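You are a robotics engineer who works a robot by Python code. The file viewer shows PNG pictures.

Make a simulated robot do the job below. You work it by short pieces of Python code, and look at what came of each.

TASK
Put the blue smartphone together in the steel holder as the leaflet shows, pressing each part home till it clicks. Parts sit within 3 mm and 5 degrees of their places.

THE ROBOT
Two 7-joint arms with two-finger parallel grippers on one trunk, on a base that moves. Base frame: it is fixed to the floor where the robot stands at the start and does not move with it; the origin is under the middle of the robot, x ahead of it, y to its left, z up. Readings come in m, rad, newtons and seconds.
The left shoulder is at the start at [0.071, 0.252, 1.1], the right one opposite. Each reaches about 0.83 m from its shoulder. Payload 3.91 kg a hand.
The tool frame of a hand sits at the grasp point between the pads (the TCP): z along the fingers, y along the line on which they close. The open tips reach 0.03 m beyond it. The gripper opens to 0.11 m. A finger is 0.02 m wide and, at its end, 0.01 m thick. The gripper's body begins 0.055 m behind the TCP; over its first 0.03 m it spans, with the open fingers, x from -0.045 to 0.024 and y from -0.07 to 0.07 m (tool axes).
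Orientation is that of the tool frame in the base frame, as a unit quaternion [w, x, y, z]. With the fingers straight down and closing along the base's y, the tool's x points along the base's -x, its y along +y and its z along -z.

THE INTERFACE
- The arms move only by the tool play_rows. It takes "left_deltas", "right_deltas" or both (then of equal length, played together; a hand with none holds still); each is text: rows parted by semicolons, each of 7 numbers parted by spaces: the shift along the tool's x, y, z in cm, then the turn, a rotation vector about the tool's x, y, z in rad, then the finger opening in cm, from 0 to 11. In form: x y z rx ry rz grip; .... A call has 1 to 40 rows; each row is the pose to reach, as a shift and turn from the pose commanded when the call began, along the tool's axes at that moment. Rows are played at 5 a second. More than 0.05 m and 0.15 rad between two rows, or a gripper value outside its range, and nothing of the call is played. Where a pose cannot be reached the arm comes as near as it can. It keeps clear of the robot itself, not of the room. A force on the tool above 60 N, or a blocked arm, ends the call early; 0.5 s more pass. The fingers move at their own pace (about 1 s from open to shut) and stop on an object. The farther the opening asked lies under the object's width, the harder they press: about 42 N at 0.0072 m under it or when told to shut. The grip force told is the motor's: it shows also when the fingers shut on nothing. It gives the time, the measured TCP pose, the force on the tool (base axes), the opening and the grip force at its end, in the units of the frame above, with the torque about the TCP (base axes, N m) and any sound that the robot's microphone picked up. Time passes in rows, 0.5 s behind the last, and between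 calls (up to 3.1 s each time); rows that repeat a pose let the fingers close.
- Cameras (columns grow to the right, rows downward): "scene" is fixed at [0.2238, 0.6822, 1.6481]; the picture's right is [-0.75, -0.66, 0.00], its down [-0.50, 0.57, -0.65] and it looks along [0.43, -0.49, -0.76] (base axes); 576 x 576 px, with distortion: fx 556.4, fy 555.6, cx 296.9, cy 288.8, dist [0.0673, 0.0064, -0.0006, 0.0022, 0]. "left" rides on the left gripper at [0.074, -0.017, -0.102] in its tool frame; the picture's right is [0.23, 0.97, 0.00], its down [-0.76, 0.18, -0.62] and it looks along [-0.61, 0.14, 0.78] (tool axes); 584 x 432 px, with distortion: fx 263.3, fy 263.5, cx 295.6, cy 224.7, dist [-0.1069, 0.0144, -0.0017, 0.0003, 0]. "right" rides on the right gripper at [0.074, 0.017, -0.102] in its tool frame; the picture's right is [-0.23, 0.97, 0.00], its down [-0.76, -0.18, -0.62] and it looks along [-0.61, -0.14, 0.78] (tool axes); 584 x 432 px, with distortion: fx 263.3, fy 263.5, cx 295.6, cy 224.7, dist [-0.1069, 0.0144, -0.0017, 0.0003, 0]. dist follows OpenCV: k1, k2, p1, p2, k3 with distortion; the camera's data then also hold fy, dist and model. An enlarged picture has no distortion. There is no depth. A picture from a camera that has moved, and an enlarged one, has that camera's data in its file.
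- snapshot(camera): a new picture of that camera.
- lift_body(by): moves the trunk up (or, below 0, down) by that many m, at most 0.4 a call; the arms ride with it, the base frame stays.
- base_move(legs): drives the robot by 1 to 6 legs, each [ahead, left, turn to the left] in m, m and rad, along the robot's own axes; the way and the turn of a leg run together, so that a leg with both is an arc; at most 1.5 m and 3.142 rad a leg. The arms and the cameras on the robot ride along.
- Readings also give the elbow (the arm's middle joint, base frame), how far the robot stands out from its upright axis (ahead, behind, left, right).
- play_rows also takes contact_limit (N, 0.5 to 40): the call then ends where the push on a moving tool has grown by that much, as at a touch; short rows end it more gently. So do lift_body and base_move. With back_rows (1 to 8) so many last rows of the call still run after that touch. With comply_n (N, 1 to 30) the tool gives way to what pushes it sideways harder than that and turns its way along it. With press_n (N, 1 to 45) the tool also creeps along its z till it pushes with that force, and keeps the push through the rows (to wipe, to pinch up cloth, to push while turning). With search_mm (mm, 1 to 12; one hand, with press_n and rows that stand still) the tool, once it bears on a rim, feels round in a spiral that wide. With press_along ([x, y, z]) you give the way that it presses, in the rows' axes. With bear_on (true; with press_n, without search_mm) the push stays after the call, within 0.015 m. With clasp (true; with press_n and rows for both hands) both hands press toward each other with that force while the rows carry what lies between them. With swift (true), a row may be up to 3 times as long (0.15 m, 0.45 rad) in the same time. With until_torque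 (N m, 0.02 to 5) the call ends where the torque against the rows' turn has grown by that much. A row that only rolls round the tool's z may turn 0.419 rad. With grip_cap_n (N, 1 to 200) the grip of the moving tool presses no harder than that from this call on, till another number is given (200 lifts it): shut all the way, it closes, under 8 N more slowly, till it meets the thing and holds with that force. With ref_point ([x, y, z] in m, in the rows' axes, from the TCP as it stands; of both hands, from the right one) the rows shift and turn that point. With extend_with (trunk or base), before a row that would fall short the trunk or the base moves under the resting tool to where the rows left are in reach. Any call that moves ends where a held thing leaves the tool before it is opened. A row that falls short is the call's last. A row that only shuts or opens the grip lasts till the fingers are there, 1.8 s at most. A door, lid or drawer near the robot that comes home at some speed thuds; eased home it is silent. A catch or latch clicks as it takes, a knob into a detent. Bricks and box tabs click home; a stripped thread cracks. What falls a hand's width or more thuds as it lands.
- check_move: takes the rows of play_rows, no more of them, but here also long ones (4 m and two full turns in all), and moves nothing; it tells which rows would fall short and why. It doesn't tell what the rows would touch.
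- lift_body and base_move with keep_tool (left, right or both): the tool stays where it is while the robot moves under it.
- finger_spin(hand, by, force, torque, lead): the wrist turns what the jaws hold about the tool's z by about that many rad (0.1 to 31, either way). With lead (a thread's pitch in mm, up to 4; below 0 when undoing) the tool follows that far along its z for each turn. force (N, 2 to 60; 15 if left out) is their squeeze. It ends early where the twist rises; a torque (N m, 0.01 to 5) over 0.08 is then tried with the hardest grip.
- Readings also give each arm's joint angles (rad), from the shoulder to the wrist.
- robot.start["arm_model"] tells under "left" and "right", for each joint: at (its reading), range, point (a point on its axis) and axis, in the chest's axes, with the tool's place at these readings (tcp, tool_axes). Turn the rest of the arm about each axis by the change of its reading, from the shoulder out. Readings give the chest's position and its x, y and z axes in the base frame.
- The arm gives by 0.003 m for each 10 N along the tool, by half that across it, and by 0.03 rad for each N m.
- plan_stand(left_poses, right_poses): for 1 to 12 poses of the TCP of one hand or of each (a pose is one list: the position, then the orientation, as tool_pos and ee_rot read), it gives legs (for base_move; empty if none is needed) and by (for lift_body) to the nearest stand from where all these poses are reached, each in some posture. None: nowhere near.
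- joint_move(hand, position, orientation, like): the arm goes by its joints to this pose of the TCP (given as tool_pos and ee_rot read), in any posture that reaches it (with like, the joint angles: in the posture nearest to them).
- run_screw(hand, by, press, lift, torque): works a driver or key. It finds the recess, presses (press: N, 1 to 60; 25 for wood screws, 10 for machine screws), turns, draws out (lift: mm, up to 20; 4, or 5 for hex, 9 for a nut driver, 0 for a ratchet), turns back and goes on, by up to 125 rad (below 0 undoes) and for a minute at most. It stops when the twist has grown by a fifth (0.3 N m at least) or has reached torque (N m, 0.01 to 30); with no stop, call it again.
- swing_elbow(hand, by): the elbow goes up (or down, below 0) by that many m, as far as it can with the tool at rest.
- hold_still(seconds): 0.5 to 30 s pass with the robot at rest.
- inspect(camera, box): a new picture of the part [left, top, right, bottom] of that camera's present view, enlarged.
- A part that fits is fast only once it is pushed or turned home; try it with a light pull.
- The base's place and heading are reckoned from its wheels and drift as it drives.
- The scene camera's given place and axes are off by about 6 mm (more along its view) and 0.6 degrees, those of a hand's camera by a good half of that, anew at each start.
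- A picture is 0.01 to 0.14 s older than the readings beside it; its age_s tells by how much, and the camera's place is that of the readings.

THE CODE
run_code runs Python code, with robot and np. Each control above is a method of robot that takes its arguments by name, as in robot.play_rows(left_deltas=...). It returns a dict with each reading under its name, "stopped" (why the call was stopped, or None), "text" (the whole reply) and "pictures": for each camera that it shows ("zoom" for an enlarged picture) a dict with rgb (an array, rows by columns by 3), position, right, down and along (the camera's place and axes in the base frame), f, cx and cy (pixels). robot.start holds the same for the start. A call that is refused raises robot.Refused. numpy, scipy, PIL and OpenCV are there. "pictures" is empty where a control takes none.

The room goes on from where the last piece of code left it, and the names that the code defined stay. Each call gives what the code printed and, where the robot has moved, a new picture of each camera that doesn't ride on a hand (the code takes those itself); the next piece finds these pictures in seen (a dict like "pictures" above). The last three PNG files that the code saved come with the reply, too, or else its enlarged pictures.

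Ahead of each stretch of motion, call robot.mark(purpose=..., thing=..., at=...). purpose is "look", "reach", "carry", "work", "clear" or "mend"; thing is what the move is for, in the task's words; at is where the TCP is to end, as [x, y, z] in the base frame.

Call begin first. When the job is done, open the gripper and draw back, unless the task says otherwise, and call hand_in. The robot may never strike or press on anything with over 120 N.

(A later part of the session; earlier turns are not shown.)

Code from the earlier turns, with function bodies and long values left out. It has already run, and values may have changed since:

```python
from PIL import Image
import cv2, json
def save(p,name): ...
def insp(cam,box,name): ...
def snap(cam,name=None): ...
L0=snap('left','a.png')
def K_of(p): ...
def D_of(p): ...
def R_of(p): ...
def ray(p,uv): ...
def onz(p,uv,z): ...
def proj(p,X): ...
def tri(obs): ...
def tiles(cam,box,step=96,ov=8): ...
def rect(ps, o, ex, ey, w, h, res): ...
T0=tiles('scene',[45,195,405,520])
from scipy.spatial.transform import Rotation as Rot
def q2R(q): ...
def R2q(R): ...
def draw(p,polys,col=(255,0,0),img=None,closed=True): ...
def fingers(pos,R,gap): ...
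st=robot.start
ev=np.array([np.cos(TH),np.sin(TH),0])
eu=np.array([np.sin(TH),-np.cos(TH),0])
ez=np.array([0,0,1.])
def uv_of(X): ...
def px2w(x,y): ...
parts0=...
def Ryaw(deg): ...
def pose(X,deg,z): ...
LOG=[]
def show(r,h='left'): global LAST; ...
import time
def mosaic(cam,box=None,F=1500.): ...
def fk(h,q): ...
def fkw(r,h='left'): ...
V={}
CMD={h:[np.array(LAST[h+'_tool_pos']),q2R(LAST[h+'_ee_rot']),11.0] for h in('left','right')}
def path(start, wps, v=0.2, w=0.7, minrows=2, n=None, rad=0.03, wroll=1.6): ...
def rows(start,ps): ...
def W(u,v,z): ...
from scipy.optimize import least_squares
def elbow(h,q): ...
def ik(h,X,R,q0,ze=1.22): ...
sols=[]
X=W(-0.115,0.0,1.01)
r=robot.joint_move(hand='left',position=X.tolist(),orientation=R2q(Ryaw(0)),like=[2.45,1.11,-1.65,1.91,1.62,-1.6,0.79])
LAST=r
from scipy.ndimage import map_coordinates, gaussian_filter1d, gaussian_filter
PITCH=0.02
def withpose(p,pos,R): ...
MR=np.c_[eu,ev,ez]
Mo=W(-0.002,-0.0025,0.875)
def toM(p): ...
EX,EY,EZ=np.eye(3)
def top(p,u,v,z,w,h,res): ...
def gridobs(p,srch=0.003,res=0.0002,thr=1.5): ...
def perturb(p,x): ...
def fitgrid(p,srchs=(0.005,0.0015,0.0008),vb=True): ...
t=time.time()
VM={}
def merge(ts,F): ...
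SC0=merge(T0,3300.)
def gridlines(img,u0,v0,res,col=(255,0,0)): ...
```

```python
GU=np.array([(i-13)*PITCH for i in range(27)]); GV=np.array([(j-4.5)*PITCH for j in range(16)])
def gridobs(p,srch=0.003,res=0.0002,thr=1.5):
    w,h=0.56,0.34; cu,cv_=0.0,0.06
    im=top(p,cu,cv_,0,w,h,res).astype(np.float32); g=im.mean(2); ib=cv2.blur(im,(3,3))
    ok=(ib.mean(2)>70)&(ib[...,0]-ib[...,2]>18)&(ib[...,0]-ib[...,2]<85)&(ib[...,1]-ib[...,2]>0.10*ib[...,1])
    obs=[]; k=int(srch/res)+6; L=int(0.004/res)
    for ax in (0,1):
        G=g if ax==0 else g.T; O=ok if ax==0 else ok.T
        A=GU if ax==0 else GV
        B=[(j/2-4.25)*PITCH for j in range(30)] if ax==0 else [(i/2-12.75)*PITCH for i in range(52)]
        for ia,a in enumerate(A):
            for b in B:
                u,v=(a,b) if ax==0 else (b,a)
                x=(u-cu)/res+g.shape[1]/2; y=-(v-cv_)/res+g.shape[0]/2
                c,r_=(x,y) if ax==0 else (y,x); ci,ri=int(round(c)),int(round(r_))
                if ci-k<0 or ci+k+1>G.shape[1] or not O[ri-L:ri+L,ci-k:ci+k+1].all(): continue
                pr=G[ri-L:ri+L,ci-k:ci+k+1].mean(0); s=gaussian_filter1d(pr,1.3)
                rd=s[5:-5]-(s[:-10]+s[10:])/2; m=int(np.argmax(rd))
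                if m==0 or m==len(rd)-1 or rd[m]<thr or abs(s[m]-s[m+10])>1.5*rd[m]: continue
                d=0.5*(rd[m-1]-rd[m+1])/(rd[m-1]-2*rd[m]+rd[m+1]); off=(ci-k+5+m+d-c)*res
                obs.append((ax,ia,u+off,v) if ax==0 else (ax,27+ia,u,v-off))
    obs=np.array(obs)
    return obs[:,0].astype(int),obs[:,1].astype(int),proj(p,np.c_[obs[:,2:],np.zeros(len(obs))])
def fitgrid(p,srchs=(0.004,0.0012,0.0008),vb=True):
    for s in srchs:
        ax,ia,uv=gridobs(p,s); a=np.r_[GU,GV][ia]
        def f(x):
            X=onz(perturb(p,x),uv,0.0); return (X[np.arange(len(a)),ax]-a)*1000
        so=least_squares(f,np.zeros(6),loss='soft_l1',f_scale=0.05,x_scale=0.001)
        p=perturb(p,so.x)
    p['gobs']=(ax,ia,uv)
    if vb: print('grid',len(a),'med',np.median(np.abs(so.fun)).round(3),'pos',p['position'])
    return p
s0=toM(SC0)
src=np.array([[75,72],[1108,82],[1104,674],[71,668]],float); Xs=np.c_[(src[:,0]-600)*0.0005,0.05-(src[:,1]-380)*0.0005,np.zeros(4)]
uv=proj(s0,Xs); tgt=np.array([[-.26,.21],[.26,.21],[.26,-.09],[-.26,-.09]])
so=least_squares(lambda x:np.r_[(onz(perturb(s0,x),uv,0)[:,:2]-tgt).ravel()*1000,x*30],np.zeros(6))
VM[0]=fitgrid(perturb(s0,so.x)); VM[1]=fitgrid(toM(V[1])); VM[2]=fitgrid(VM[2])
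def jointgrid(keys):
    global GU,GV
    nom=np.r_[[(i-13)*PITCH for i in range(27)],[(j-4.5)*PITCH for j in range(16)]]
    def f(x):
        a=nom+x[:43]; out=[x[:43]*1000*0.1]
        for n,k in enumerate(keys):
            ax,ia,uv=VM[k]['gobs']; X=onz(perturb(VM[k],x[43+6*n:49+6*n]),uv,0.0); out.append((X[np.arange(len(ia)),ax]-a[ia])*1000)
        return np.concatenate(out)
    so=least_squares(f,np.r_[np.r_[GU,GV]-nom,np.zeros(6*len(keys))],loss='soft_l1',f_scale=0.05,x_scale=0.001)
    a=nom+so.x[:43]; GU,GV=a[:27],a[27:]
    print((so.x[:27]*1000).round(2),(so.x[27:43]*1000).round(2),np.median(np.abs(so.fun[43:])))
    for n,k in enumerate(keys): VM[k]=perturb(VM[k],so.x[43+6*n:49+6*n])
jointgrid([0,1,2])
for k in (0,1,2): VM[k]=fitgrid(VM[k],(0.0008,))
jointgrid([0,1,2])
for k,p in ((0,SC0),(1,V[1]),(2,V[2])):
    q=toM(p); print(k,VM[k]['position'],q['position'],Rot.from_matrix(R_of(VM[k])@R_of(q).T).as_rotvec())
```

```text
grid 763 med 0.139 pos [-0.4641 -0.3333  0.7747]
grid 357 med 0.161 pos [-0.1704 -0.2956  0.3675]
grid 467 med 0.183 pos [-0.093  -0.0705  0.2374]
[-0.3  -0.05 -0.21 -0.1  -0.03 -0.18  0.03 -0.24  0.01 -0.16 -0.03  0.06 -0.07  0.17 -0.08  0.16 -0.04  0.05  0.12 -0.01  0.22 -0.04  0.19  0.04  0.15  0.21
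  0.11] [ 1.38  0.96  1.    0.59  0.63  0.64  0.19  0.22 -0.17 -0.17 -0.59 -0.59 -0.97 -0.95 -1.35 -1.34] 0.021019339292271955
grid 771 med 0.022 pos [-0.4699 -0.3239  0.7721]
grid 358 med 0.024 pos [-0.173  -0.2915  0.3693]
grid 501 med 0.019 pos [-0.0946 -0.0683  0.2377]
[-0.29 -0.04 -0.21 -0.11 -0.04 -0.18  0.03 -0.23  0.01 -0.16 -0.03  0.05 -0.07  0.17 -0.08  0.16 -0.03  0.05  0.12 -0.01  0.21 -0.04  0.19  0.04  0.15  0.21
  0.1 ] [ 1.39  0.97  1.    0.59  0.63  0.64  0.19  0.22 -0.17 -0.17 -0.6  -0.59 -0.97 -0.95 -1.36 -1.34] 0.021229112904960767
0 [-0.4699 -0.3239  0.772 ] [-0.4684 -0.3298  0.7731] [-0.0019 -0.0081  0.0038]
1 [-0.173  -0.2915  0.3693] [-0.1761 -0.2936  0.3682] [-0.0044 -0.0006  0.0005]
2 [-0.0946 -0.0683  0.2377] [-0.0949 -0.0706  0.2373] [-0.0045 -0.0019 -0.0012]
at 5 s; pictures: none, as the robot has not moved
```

```python
def ticks(img,u,v,res,step=0.005):
    img=np.ascontiguousarray(img).copy();h,w=img.shape[:2]
    for i in range(int(np.ceil((u-w/2*res)/step)),int(np.floor((u+w/2*res)/step))+1):
        x=int(round((i*step-u)/res+w/2)); cv2.line(img,(x,0),(x,6),(0,255,255),1)
        if i%2==0: cv2.putText(img,'%d'%round(i*step*1000),(x-14,18),cv2.FONT_HERSHEY_SIMPLEX,0.38,(0,255,255),1,cv2.LINE_AA)
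    for i in range(int(np.ceil((v-h/2*res)/step)),int(np.floor((v+h/2*res)/step))+1):
        y=int(round(-(i*step-v)/res+h/2)); cv2.line(img,(0,y),(6,y),(0,255,255),1)
        if i%2==0: cv2.putText(img,'%d'%round(i*step*1000),(8,y+4),cv2.FONT_HERSHEY_SIMPLEX,0.38,(0,255,255),1,cv2.LINE_AA)
    return img
def gam(img,g=0.6): return (255*(img/255.)**g).astype(np.uint8)
def tv(p,u,v,z,w,h,res,g=0.7,polys=(),col=(255,0,0)):
    u,v,z,w,h,res=[x/1000 for x in (u,v,z,w,h,res)]
    img=ticks(gam(top(p,u,v,z,w,h,res),g),u,v,res)
    for P in polys:
        Q=onz(p,proj(p,np.array(P)/1000),z); xy=np.c_[(Q[:,0]-u)/res+img.shape[1]/2,-(Q[:,1]-v)/res+img.shape[0]/2]
        cv2.polylines(img,[np.round(xy*16).astype(np.int32).reshape(-1,1,2)],True,col,1,cv2.LINE_AA,4)
    return img
def sv(name,*imgs,ax=1): Image.fromarray(np.concatenate(imgs,ax)).save(name+'.png')
sv('a',*[tv(VM[k],-127,54,20,90,62,0.1) for k in (0,2)],ax=0)
sv('b',*[tv(VM[k],-127,-66,20,90,44,0.1) for k in (0,1,2)],ax=0)
sv('c',tv(VM[1],-127,54,20,90,62,0.1))
```

```text
at 5 s; pictures: a.png, b.png, c.png
```

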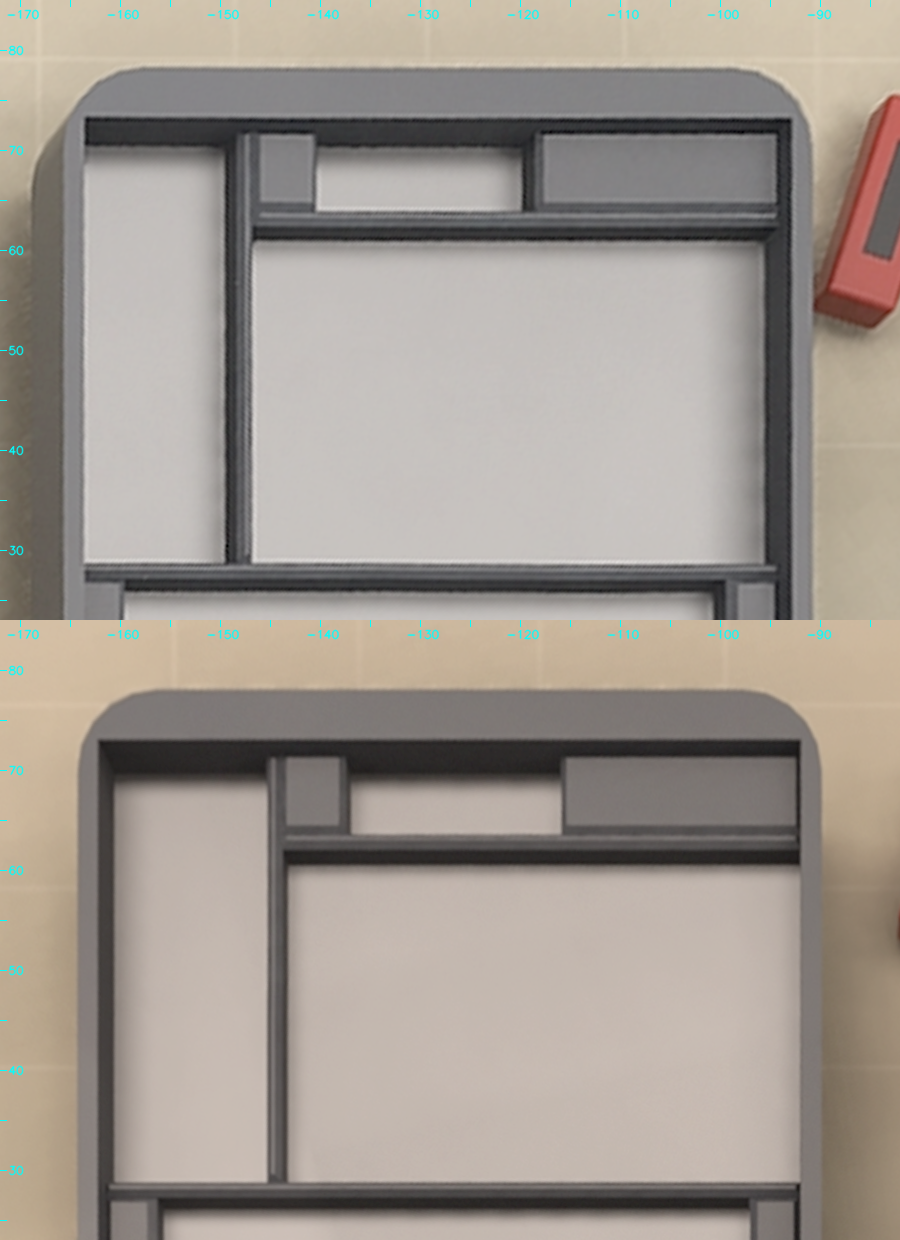

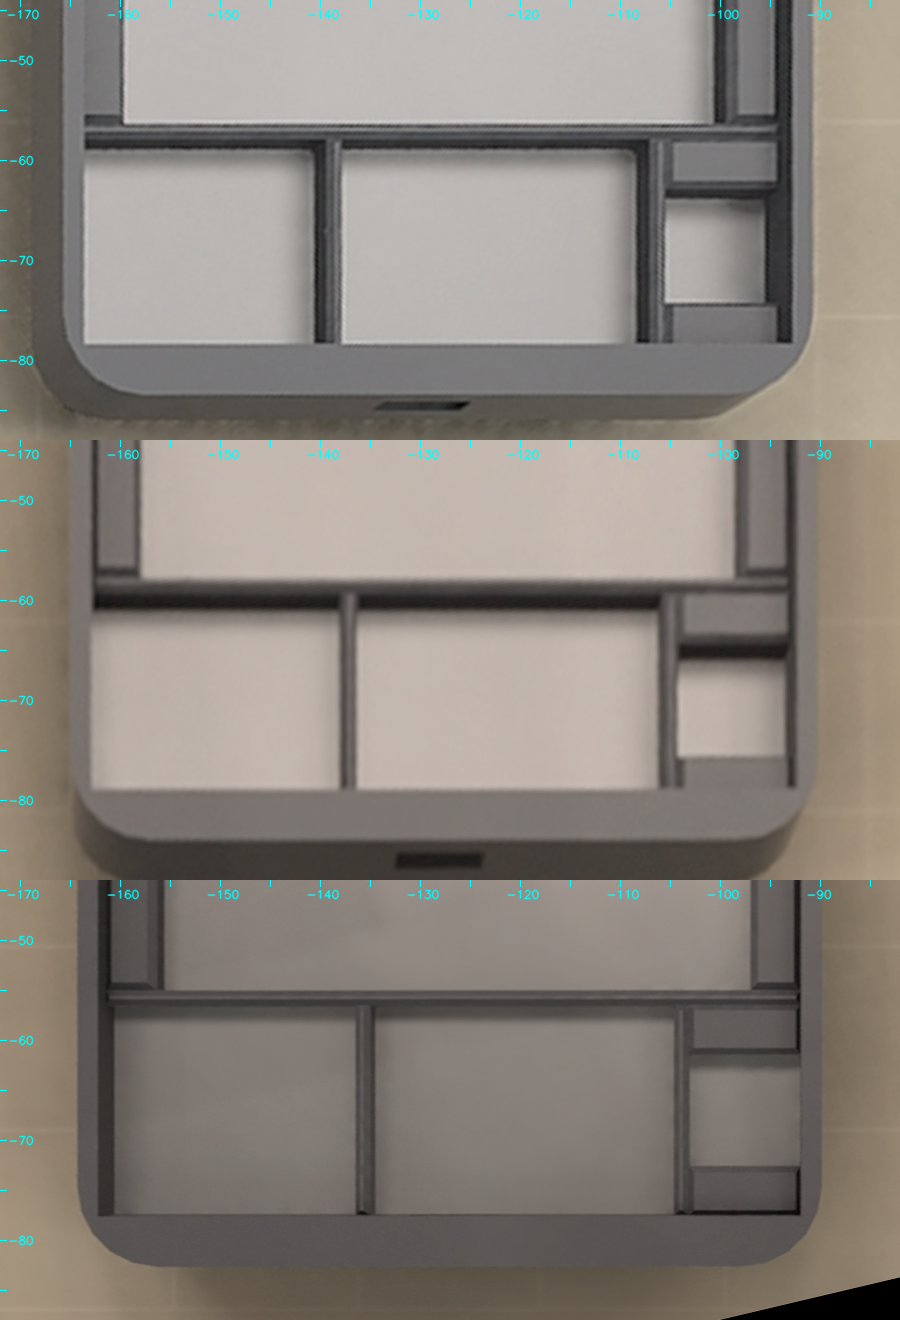

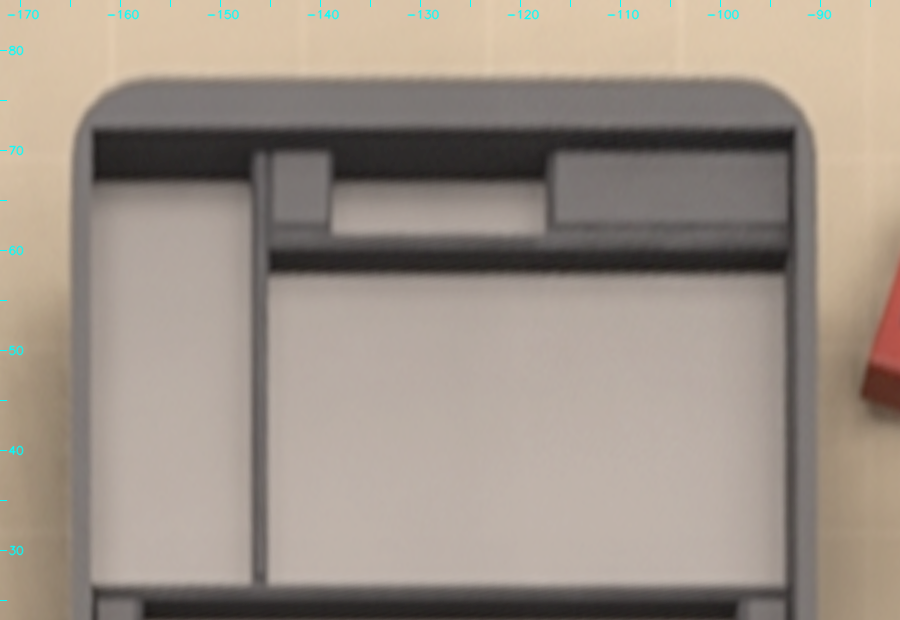

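```python
def T3(z,**kw):
    obs=[(VM[int(k[1:])],proj(VM[int(k[1:])],np.array([v[0],v[1],z])/1000)) for k,v in kw.items()]
    X,e=tri(obs); return (X*1000).round(2),e
def prof(p,ax,a0,a1,b0,b1,z,thr=3,res=0.05,sig=0.1):
    if ax=='u': im=top(p,(a0+a1)/2e3,(b0+b1)/2e3,z/1e3,(a1-a0)/1e3,(b1-b0)/1e3,res/1e3).astype(float).mean(0); xs=(a0+a1)/2+(np.arange(len(im))-len(im)/2)*res
    else: im=top(p,(b0+b1)/2e3,(a0+a1)/2e3,z/1e3,(b1-b0)/1e3,(a1-a0)/1e3,res/1e3).astype(float).mean(1); xs=((a0+a1)/2-(np.arange(len(im))-len(im)/2)*res)[::-1]; im=im[::-1]
    d=gaussian_filter1d(im,sig/res,axis=0,order=1); g=np.linalg.norm(d,axis=1)/res/10; out=[]
    for i in range(1,len(g)-1):
        if g[i]>thr and g[i]>=g[i-1] and g[i]>g[i+1]:
            out.append((round(float(xs[i]+res*0.5*(g[i-1]-g[i+1])/(g[i-1]-2*g[i]+g[i+1])),2),int(np.sign(d[i].sum())*g[i])))
    return out
print('walltop',T3(20,v0=(-163.5,73.3),v2=(-162.15,73.0),v1=(-162.7,72.2)),T3(20,v0=(-92.8,-78.3),v2=(-92.0,-77.5),v1=(-92.4,-78.9)))
print('floor',T3(20,v0=(-119.8,70.5),v1=(-117.5,67.1)),T3(20,v2=(-160.6,69.6),v1=(-162.9,67.1)))
print('rib',T3(20,v0=(-118.0,71.8),v2=(-115.3,71.4),v1=(-116.6,69.9)))
for k in (0,1,2):
    print(k,'u top',prof(VM[k],'u',-172,-86,35,44,18.2))
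    print(k,'u ear',prof(VM[k],'u',-150,-110,66,68,18.2))
    print(k,'u bat',prof(VM[k],'u',-172,-86,-20,0,18.2))
    print(k,'u bot',prof(VM[k],'u',-172,-86,-72,-68,18.2,2))
    print(k,'v',prof(VM[k],'v',-94,84,-124,-121,18.2,2))
    print(k,'v motor',prof(VM[k],'v',-80,-52,-102,-97,18.2,2))
```

```text
walltop (array([-162.7 ,   74.28,   18.05]), [0.0, 0.1, 0.1]) (array([-91.92, -77.65,  18.04]), [0.1, 0.1, 0.1])
floor (array([-116.44,   74.25,   12.95]), [0.1, 0.1]) (array([-162.67,   73.88,   13.33]), [0.1, 0.1])
rib (array([-115.84,   74.25,   15.6 ]), [0.1, 0.1, 0.2])
0 u top [(-165.42, -4), (-164.95, 23), (-164.47, -3), (-163.37, -8), (-162.91, 38), (-162.43, -5), (-149.83, -4), (-149.29, 4), (-148.78, -43), (-148.29, 7), (-147.6, 14), (-147.18, -5), (-146.81, 21), (-146.46, -13), (-146.05, 51), (-145.57, -9), (-96.27, -3), (-95.25, 3), (-94.72, -29), (-94.19, 6), (-92.47, -6), (-91.93, 35), (-91.42, -7), (-90.39, -3), (-89.86, 19), (-89.33, -4)]
0 u ear [(-149.79, -4), (-149.3, 4), (-148.82, -47), (-148.38, 11), (-147.6, 13), (-147.2, -4), (-146.78, 21), (-146.32, -19), (-145.25, 20), (-144.76, -3), (-140.51, 4), (-140.08, -21), (-139.6, 49), (-139.11, -8), (-120.78, -4), (-120.21, -4), (-119.0, -41), (-118.54, 10), (-118.2, -3), (-117.72, 15), (-117.29, -4), (-116.83, 19), (-116.32, -3)]
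0 u bat [(-165.41, -3), (-164.96, 23), (-164.5, -3), (-162.89, -4), (-159.8, 3), (-159.37, -24), (-158.91, 61), (-158.44, -10), (-101.05, -4), (-100.32, 5), (-99.83, -41), (-99.32, 6), (-98.55, 14), (-97.89, -4), (-97.34, 19), (-94.19, 5), (-93.7, -33), (-93.19, 7), (-92.41, -6), (-91.92, 37), (-91.4, -5), (-90.34, -4), (-89.85, 20), (-89.35, -3)]
0 u bot [(-168.2, -2), (-165.46, -2), (-164.98, 19), (-164.53, -3), (-163.37, -6), (-162.9, 40), (-162.46, -8), (-142.92, -2), (-142.13, -3), (-141.56, -4), (-141.05, -3), (-140.31, 5), (-139.83, -44), (-139.4, 10), (-139.07, -4), (-138.61, 16), (-138.19, -6), (-137.8, 19), (-137.45, -11), (-137.05, 49), (-136.6, -9), (-109.1, -4), (-108.48, -3), (-108.06, 6), (-107.58, -36), (-107.07, 5), (-106.68, -4), (-106.23, 16), (-105.76, -7), (-105.39, 22), (-105.06, -18), (-104.67, 51), (-104.21, -7), (-99.4, -2), (-98.59, -2), (-98.12, -2), (-97.71, -2), (-96.8, -2), (-96.3, -2), (-95.16, 3), (-94.68, -32), (-94.22, 7), (-92.39, -3), (-91.87, 32), (-91.41, -7), (-90.33, -3), (-89.8, 23), (-89.29, -5)]
0 v [(-93.81, -2), (-87.31, -2), (-86.71, -2), (-83.31, -3), (-82.83, 20), (-82.36, -3), (-78.2, -8), (-77.75, 40), (-77.29, -6), (-60.05, -7), (-58.72, 4), (-58.25, -35), (-57.81, 6), (-57.24, 12), (-56.85, -5), (-56.46, 23), (-56.1, -18), (-55.69, 55), (-55.23, -9), (25.59, -8), (26.62, -32), (27.14, 5), (27.94, 15), (28.37, -4), (28.76, 17), (29.1, -8), (29.52, 49), (29.99, -8), (60.86, -7), (61.31, 3), (61.81, -38), (62.38, 5), (62.8, -5), (63.29, 20), (63.74, -6), (64.1, 17), (64.44, -12), (64.86, 43), (65.35, -6), (69.52, -8), (70.14, -7), (71.23, -19), (71.71, 4), (73.7, -4), (74.21, 36), (74.7, -6), (78.75, -6), (79.26, 35), (79.74, -5), (80.33, -3)]
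0 v motor [(-77.74, -4), (-74.46, 2), (-74.06, -22), (-73.64, 46), (-73.21, -7), (-65.09, -6), (-64.49, -4), (-63.69, 3), (-63.23, -25), (-62.79, 2), (-62.23, 12), (-61.84, -5), (-61.41, 23), (-60.93, -3), (-58.04, 3), (-57.57, -18), (-56.9, -4), (-56.46, 27), (-56.05, -21), (-55.68, 10), (-54.77, 2)]
1 u top [(-164.79, -3), (-162.91, 9), (-146.78, -19), (-146.08, 4), (-145.12, 19), (-93.13, -18), (-91.93, 10), (-89.85, 5)]
1 u ear [(-146.8, -10), (-146.1, 6), (-145.41, -5), (-144.52, 7), (-139.26, -6), (-138.55, 8), (-117.21, -10), (-116.28, 9)]
1 u bat [(-162.84, -17), (-162.17, 16), (-158.57, -9), (-157.86, 26), (-98.24, -25), (-97.53, 4), (-96.77, 8), (-93.08, -16), (-92.0, 16), (-89.85, 4)]
1 u bot [(-165.04, 3), (-162.9, 15), (-139.23, -2), (-137.89, -25), (-137.2, 10), (-136.75, -3), (-136.19, 30), (-107.23, -2), (-105.91, -24), (-104.92, 8), (-104.48, -3), (-103.92, 31), (-103.28, -2), (-95.19, -2), (-94.41, -2), (-93.14, -22), (-91.96, 15), (-89.83, 4)]
1 v [(-87.52, 2), (-82.88, 14), (-77.8, 19), (-61.25, -7), (-59.88, -17), (-58.2, 5), (-56.72, 21), (22.63, -2), (24.38, -19), (26.64, 6), (28.1, 17), (59.4, -17), (61.9, 5), (63.37, 13), (66.7, -3), (68.58, -12), (74.08, 12), (79.2, 16)]
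1 v motor [(-75.15, -2), (-74.45, 20), (-66.18, -7), (-64.84, -15), (-63.21, 6), (-62.13, 12), (-58.15, -11), (-57.13, 12)]
2 u top [(-164.9, -12), (-162.84, -25), (-161.18, 28), (-160.28, 3), (-145.75, -47), (-145.33, 15), (-144.94, -14), (-144.22, -8), (-143.67, 35), (-142.88, 4), (-92.03, -21), (-89.85, -6)]
2 u ear [(-145.71, -39), (-145.29, 13), (-144.9, -13), (-143.82, 16), (-138.5, -15), (-137.77, -7), (-137.29, 32), (-136.46, 4), (-116.07, -40), (-115.6, 17)]
2 u bat [(-164.9, -14), (-162.82, -25), (-161.97, -5), (-161.49, 25), (-157.85, -10), (-156.81, -9), (-156.13, 37), (-155.38, 5), (-97.79, -3), (-97.01, -38), (-96.26, 13), (-92.62, -28), (-91.94, 33), (-89.83, -5)]
2 u bot [(-164.89, -19), (-162.81, -14), (-161.15, 17), (-136.84, -21), (-136.4, 8), (-136.02, -5), (-135.32, -5), (-134.84, 18), (-104.74, -16), (-104.22, 7), (-103.83, -7), (-103.15, 15), (-92.05, -9), (-91.74, 2), (-89.83, 9)]
2 v [(-93.15, -3), (-92.91, -3), (-82.74, 4), (-77.71, -4), (-77.41, 19), (-57.98, -9), (-56.5, -5), (-55.75, 13), (-55.39, -5), (-54.87, 26), (26.15, -16), (26.86, -16), (28.1, 10), (28.94, 19), (29.27, -6), (29.63, 42), (60.8, -12), (61.56, -26), (63.15, 13), (64.05, 10), (64.7, 31), (69.6, -12), (69.85, -12), (70.74, -6), (74.26, 25), (79.32, 23)]
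2 v motor [(-77.57, -23), (-77.05, 22), (-73.23, -4), (-72.58, 19), (-62.77, -8), (-61.35, -7), (-60.69, 15), (-56.88, -7), (-56.34, -7), (-55.75, 17), (-55.39, -7), (-54.86, 25)]
at 5 s; pictures: none, as the robot has not moved
```

```python
sv('a',np.concatenate([tv(VM[k],-76,72,3,26,34,0.06) for k in (0,1,2)],1))
sv('b',*[tv(VM[k],-60,139,4,62,66,0.09) for k in (0,2)])
sv('c',*[tv(VM[k],-228,156,13,44,62,0.07) for k in (0,2)])
```

```text
at 5 s; pictures: a.png, b.png, c.png
```

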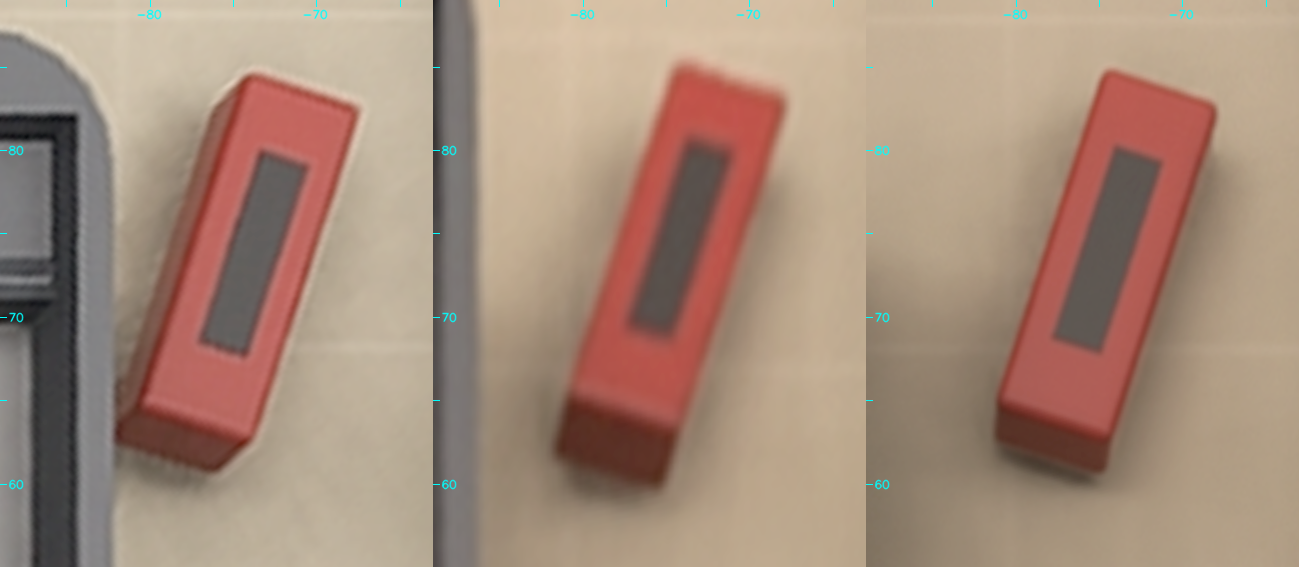

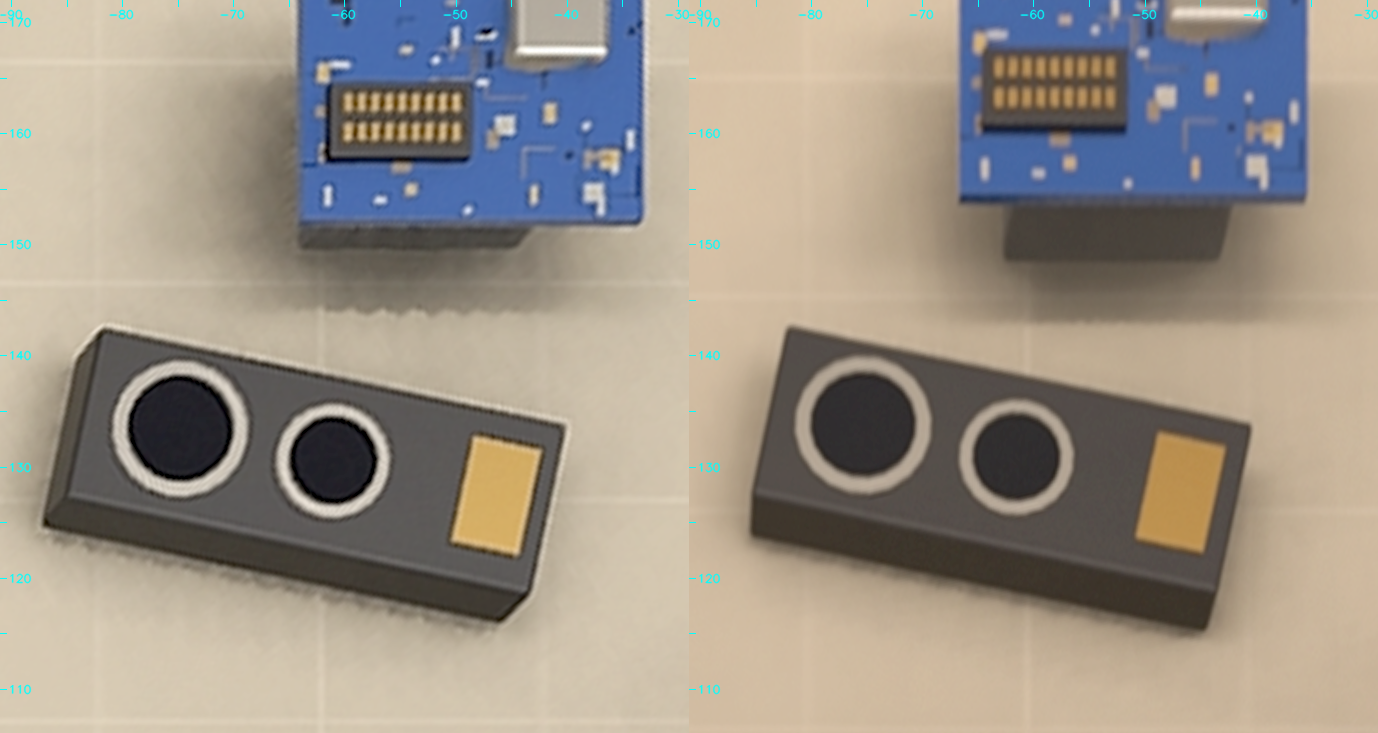

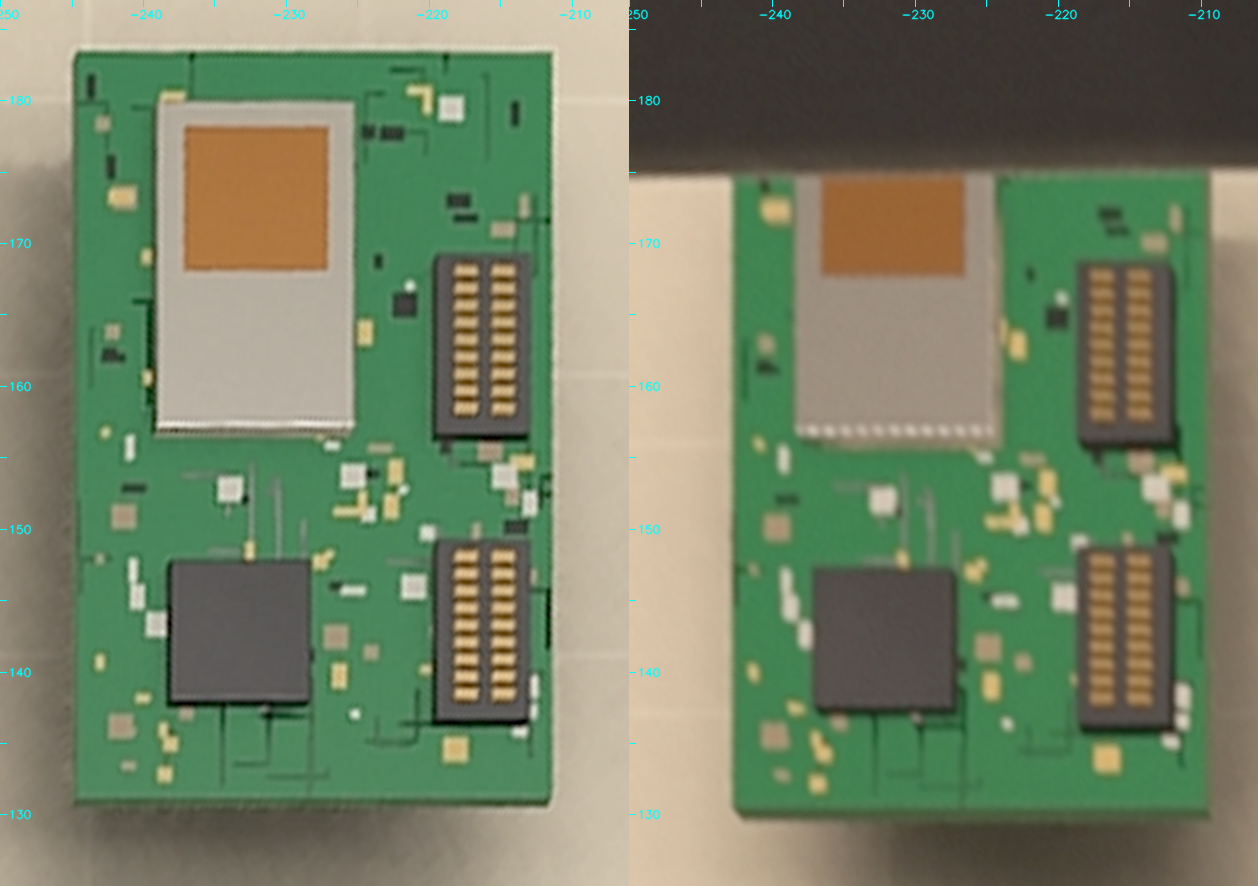

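```python
sv('a',*[tv(VM[k],124,68,14,100,56,0.09) for k in (0,2)],ax=0)
sv('b',*[tv(VM[k],130,156,13,170,34,0.12) for k in (0,2)],ax=0)
sv('c',*[tv(VM[k],-223,28,12,46,76,0.1) for k in (0,1,2)])
```

```text
at 5 s; pictures: a.png, b.png, c.png
```

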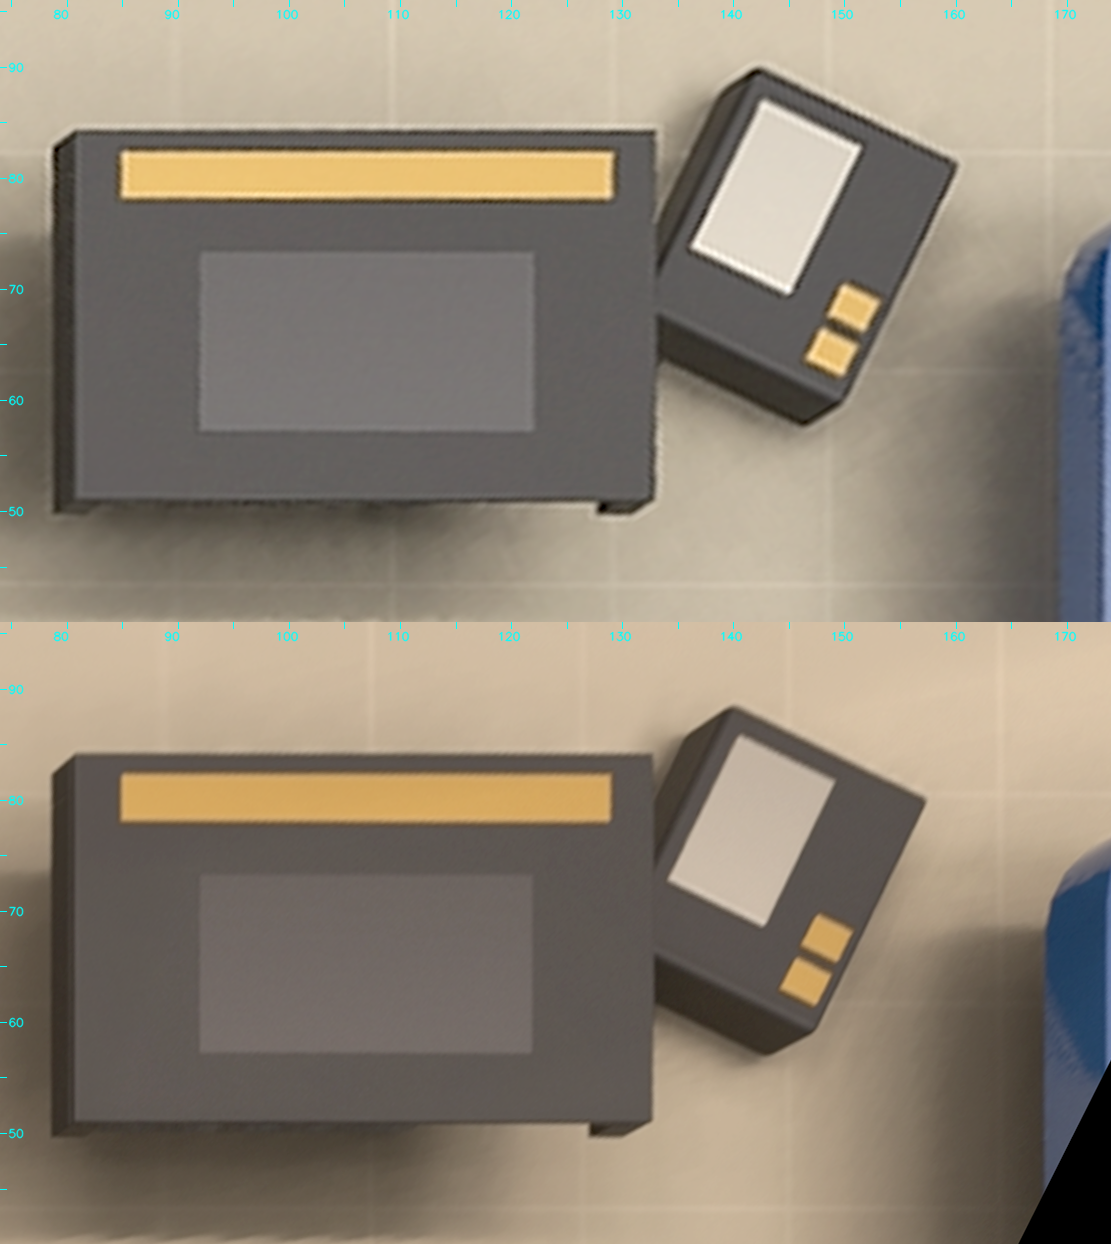

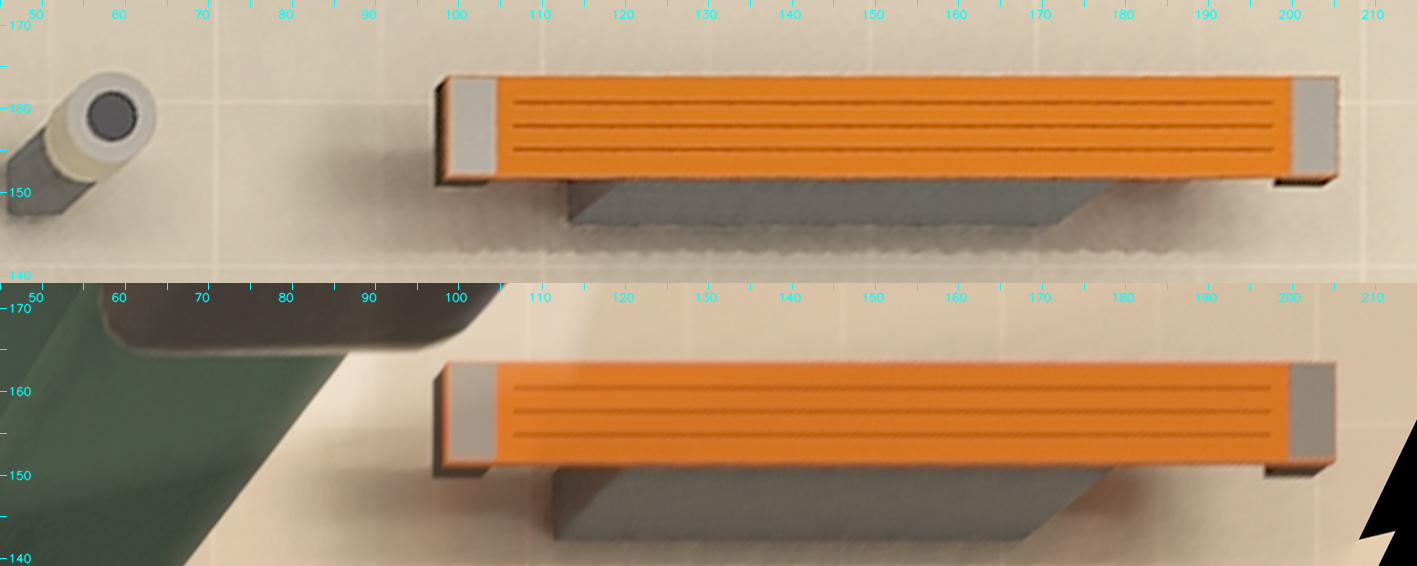

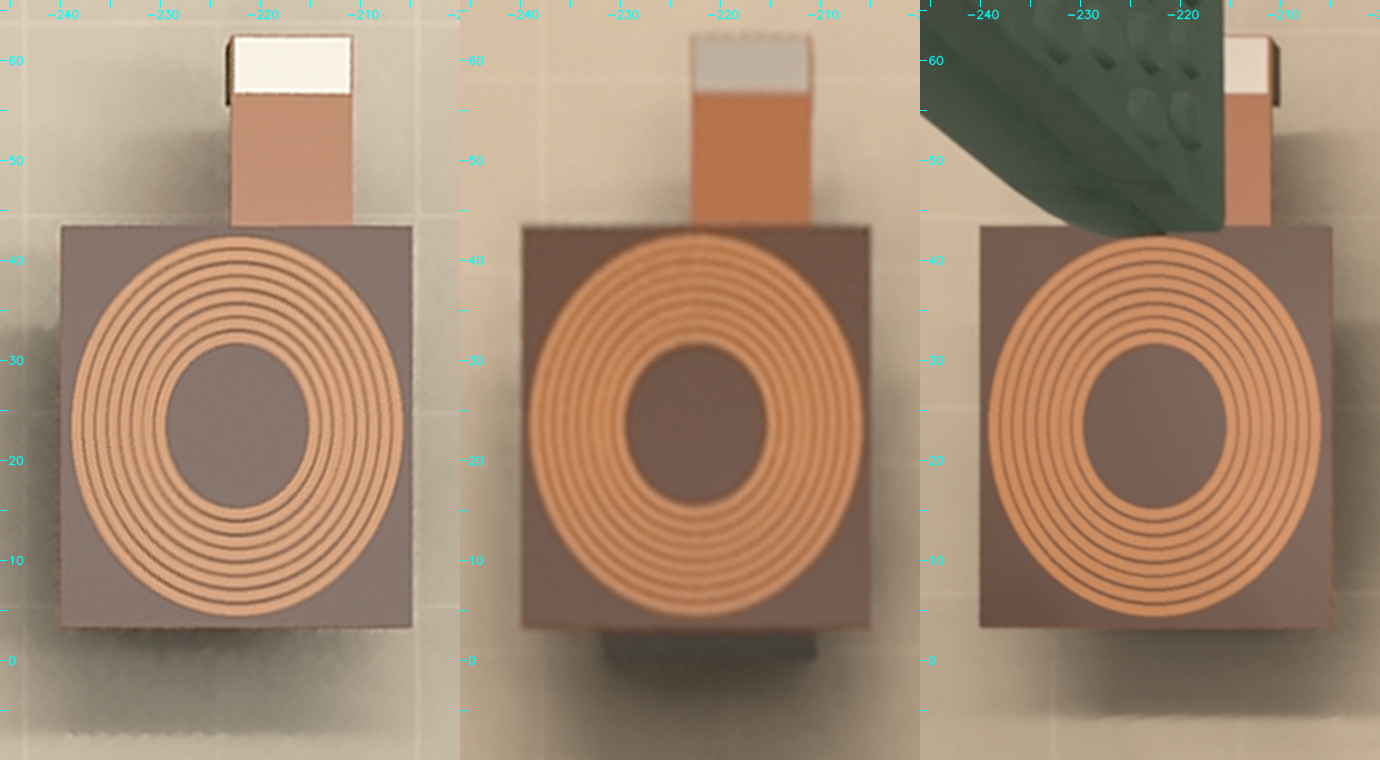

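```python
sv('a',*[tv(VM[k],0,-70,17,112,64,0.14) for k in (0,1,2)],ax=0)
sv('b',*[tv(VM[k],0,66,17,112,64,0.14) for k in (0,2)],ax=0)
def crop(p,uvfull,s=200,zoom=1.5,g=0.5):
    n=cv2.undistortPoints(np.array(uvfull,float).reshape(1,1,2),K_of(p['full']),D_of(p['full'])).ravel()
    x,y=int(n[0]*p['f']+p['cx']),int(n[1]*p['f']+p['cy'])
    print('crop origin rel pp',x-s-p['cx'],y-s-p['cy'])
    return cv2.resize(gam(p['rgb'][y-s:y+s,x-s:x+s],g),None,fx=zoom,fy=zoom,interpolation=cv2.INTER_CUBIC)
sv('c',crop(V[2],(186,175)),crop(V[2],(392,212)))
```

```text
crop origin rel pp -839 -489
crop origin rel pp 357 -273
at 5 s; pictures: a.png, b.png, c.png
```

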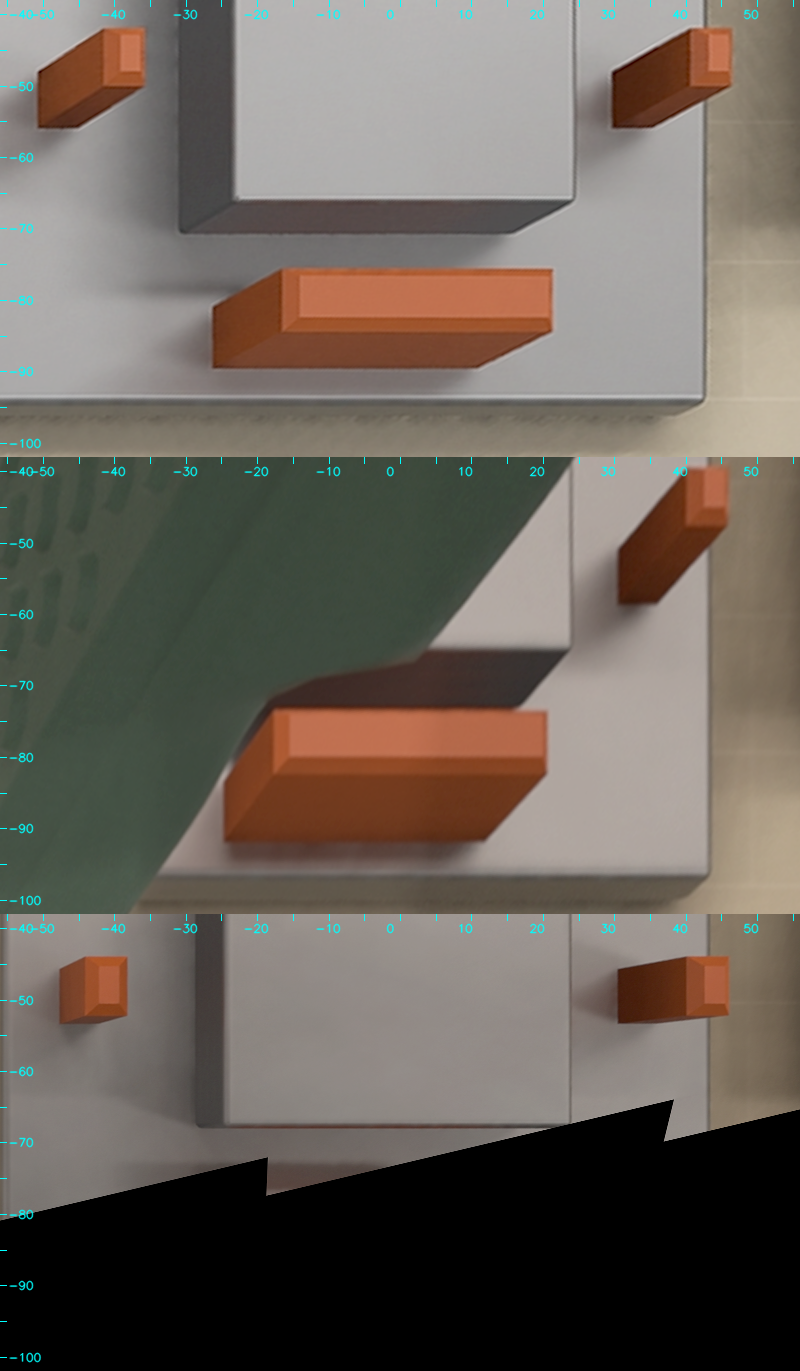

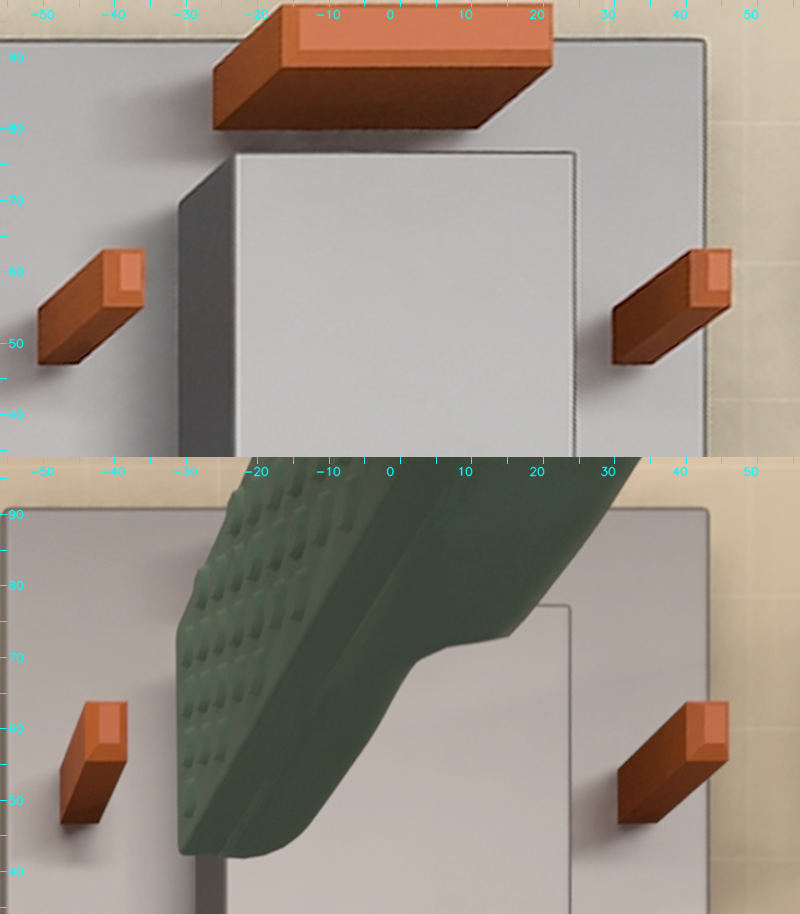

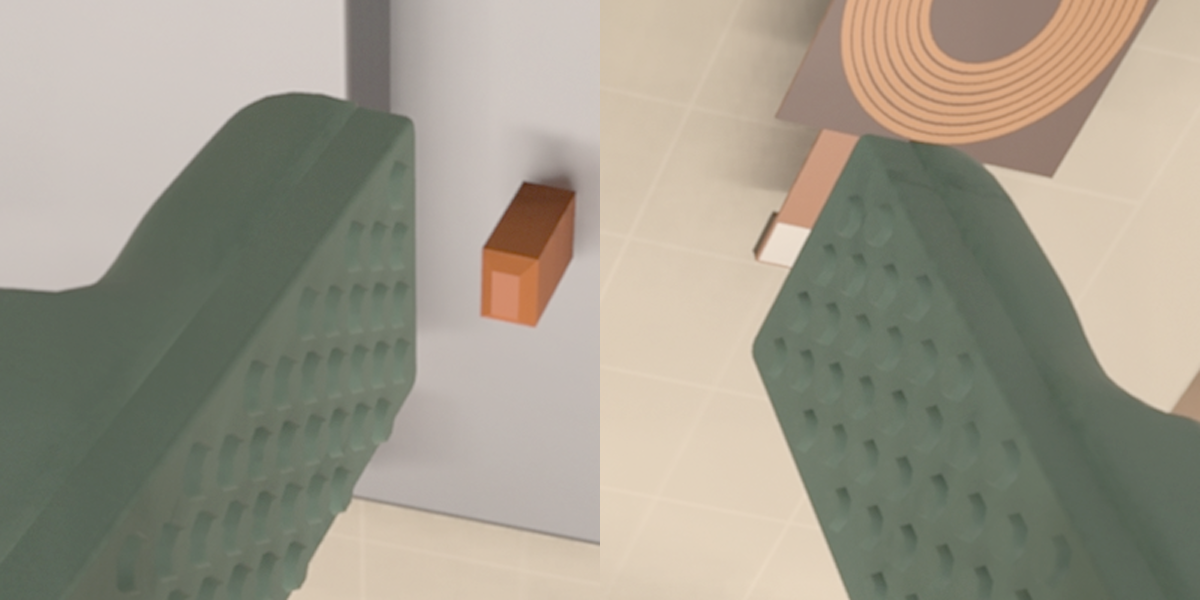

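```python
def P2(x,y,u,v,w,h,res): return (u+(x-w/res/2)*res, v-(y-h/res/2)*res)
A=lambda x,y:P2(x,y,0,-70,112,64,0.14); B=lambda x,y:P2(x,y,0,66,112,64,0.14)
print('plat BR',T3(17,v0=A(575,199),v1=A(572,648-457),v2=A(571,1124-914)))
print('plat BL',T3(17,v0=A(235,199),v2=A(224,1124-914)))
print('plat TR',T3(17,v0=B(576,152),v2=B(571,605-457)))
print('plate BR',T3(17,v0=A(706,400),v1=A(710,875-457)))
print('pin BR foot inner near',T3(17,v0=A(612,128),v1=A(618,604-457),v2=A(618,1024-914)))
print('pin BR shoulder inner near',T3(17,v0=A(690,87),v1=A(686,529-457),v2=A(686,1016-914)))
print('pin BL foot inner near',T3(17,v0=A(78,128),v2=A(99,1024-914)))
print('pin BL shoulder inner near',T3(17,v0=A(145,87),v2=A(127,1016-914)))
print('pin BL top near',T3(17,v0=A(120,72),v2=A(99,1003-914)))
print('pin TL shoulder inner near',T3(17,v0=B(145,306),v2=B(127,761-457)),'far',T3(17,v0=B(145,249),v2=B(127,702-457)))
print('end T foot',onz(VM[0],proj(VM[0],np.array([*B(213,129),17])/1000),0.005)*1000,'end B foot',onz(VM[0],proj(VM[0],np.array([*A(213,307),17])/1000),0.005)*1000)
Rn=q2R(st['left_ee_rot']).T@R_of(L0); tn=np.array([0.074,-0.017,-0.102])
pc=np.array([[-563,-409.7],[-562.3,-233.7],[533,-184.3],[458.3,-39.7]])
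d=np.c_[pc/1500,np.ones(4)]@Rn.T; d/=d[:,2:]
for gap in (110,111):
    s=gap/((d[2,1]+d[3,1]-d[0,1]-d[1,1])/2); print(gap,s); print(d*s+tn*1000)
```

```text
plat BR (array([ 21.72, -67.38,  21.19]), [0.1, 0.1, 0.0])
plat BL (array([-26.11, -67.49,  21.93]), [0.1, 0.1])
plat TR (array([21.26, 73.98, 22.08]), [0.1, 0.1])
plate BR (array([ 49.58, -90.97,   7.01]), [0.0, 0.0])
pin BR foot inner near (array([ 35.52, -52.8 ,   8.22]), [0.0, 0.1, 0.0])
pin BR shoulder inner near (array([ 35.93, -52.74,  23.82]), [0.1, 0.0, 0.1])
pin BL foot inner near (array([-40.04, -52.77,   8.08]), [0.0, 0.0])
pin BL shoulder inner near (array([-40.11, -52.88,  24.58]), [0.1, 0.1])
pin BL top near (array([-44.16, -51.2 ,  25.63]), [0.1, 0.1])
pin TL shoulder inner near (array([-40.17,  51.2 ,  24.71]), [0.1, 0.1]) far (array([-40.19,  59.11,  24.76]), [0.0, 0.0])
end T foot [-19.1282  86.3577   5.    ] end B foot [-19.1282 -77.1198   5.    ]
110 132.75316720326032
[[  6.5763 -55.2748  30.7532]
 [-12.5152 -55.232   30.7532]
 [  7.1808  54.6559  30.7532]
 [-11.9109  54.8373  30.7532]]
111 133.9600141778354
[[  5.9633 -55.6227  31.96  ]
 [-13.3017 -55.5796  31.96  ]
 [  6.5733  55.3073  31.96  ]
 [-12.6919  55.4903  31.96  ]]
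at 5 s; pictures: none, as the robot has not moved
```

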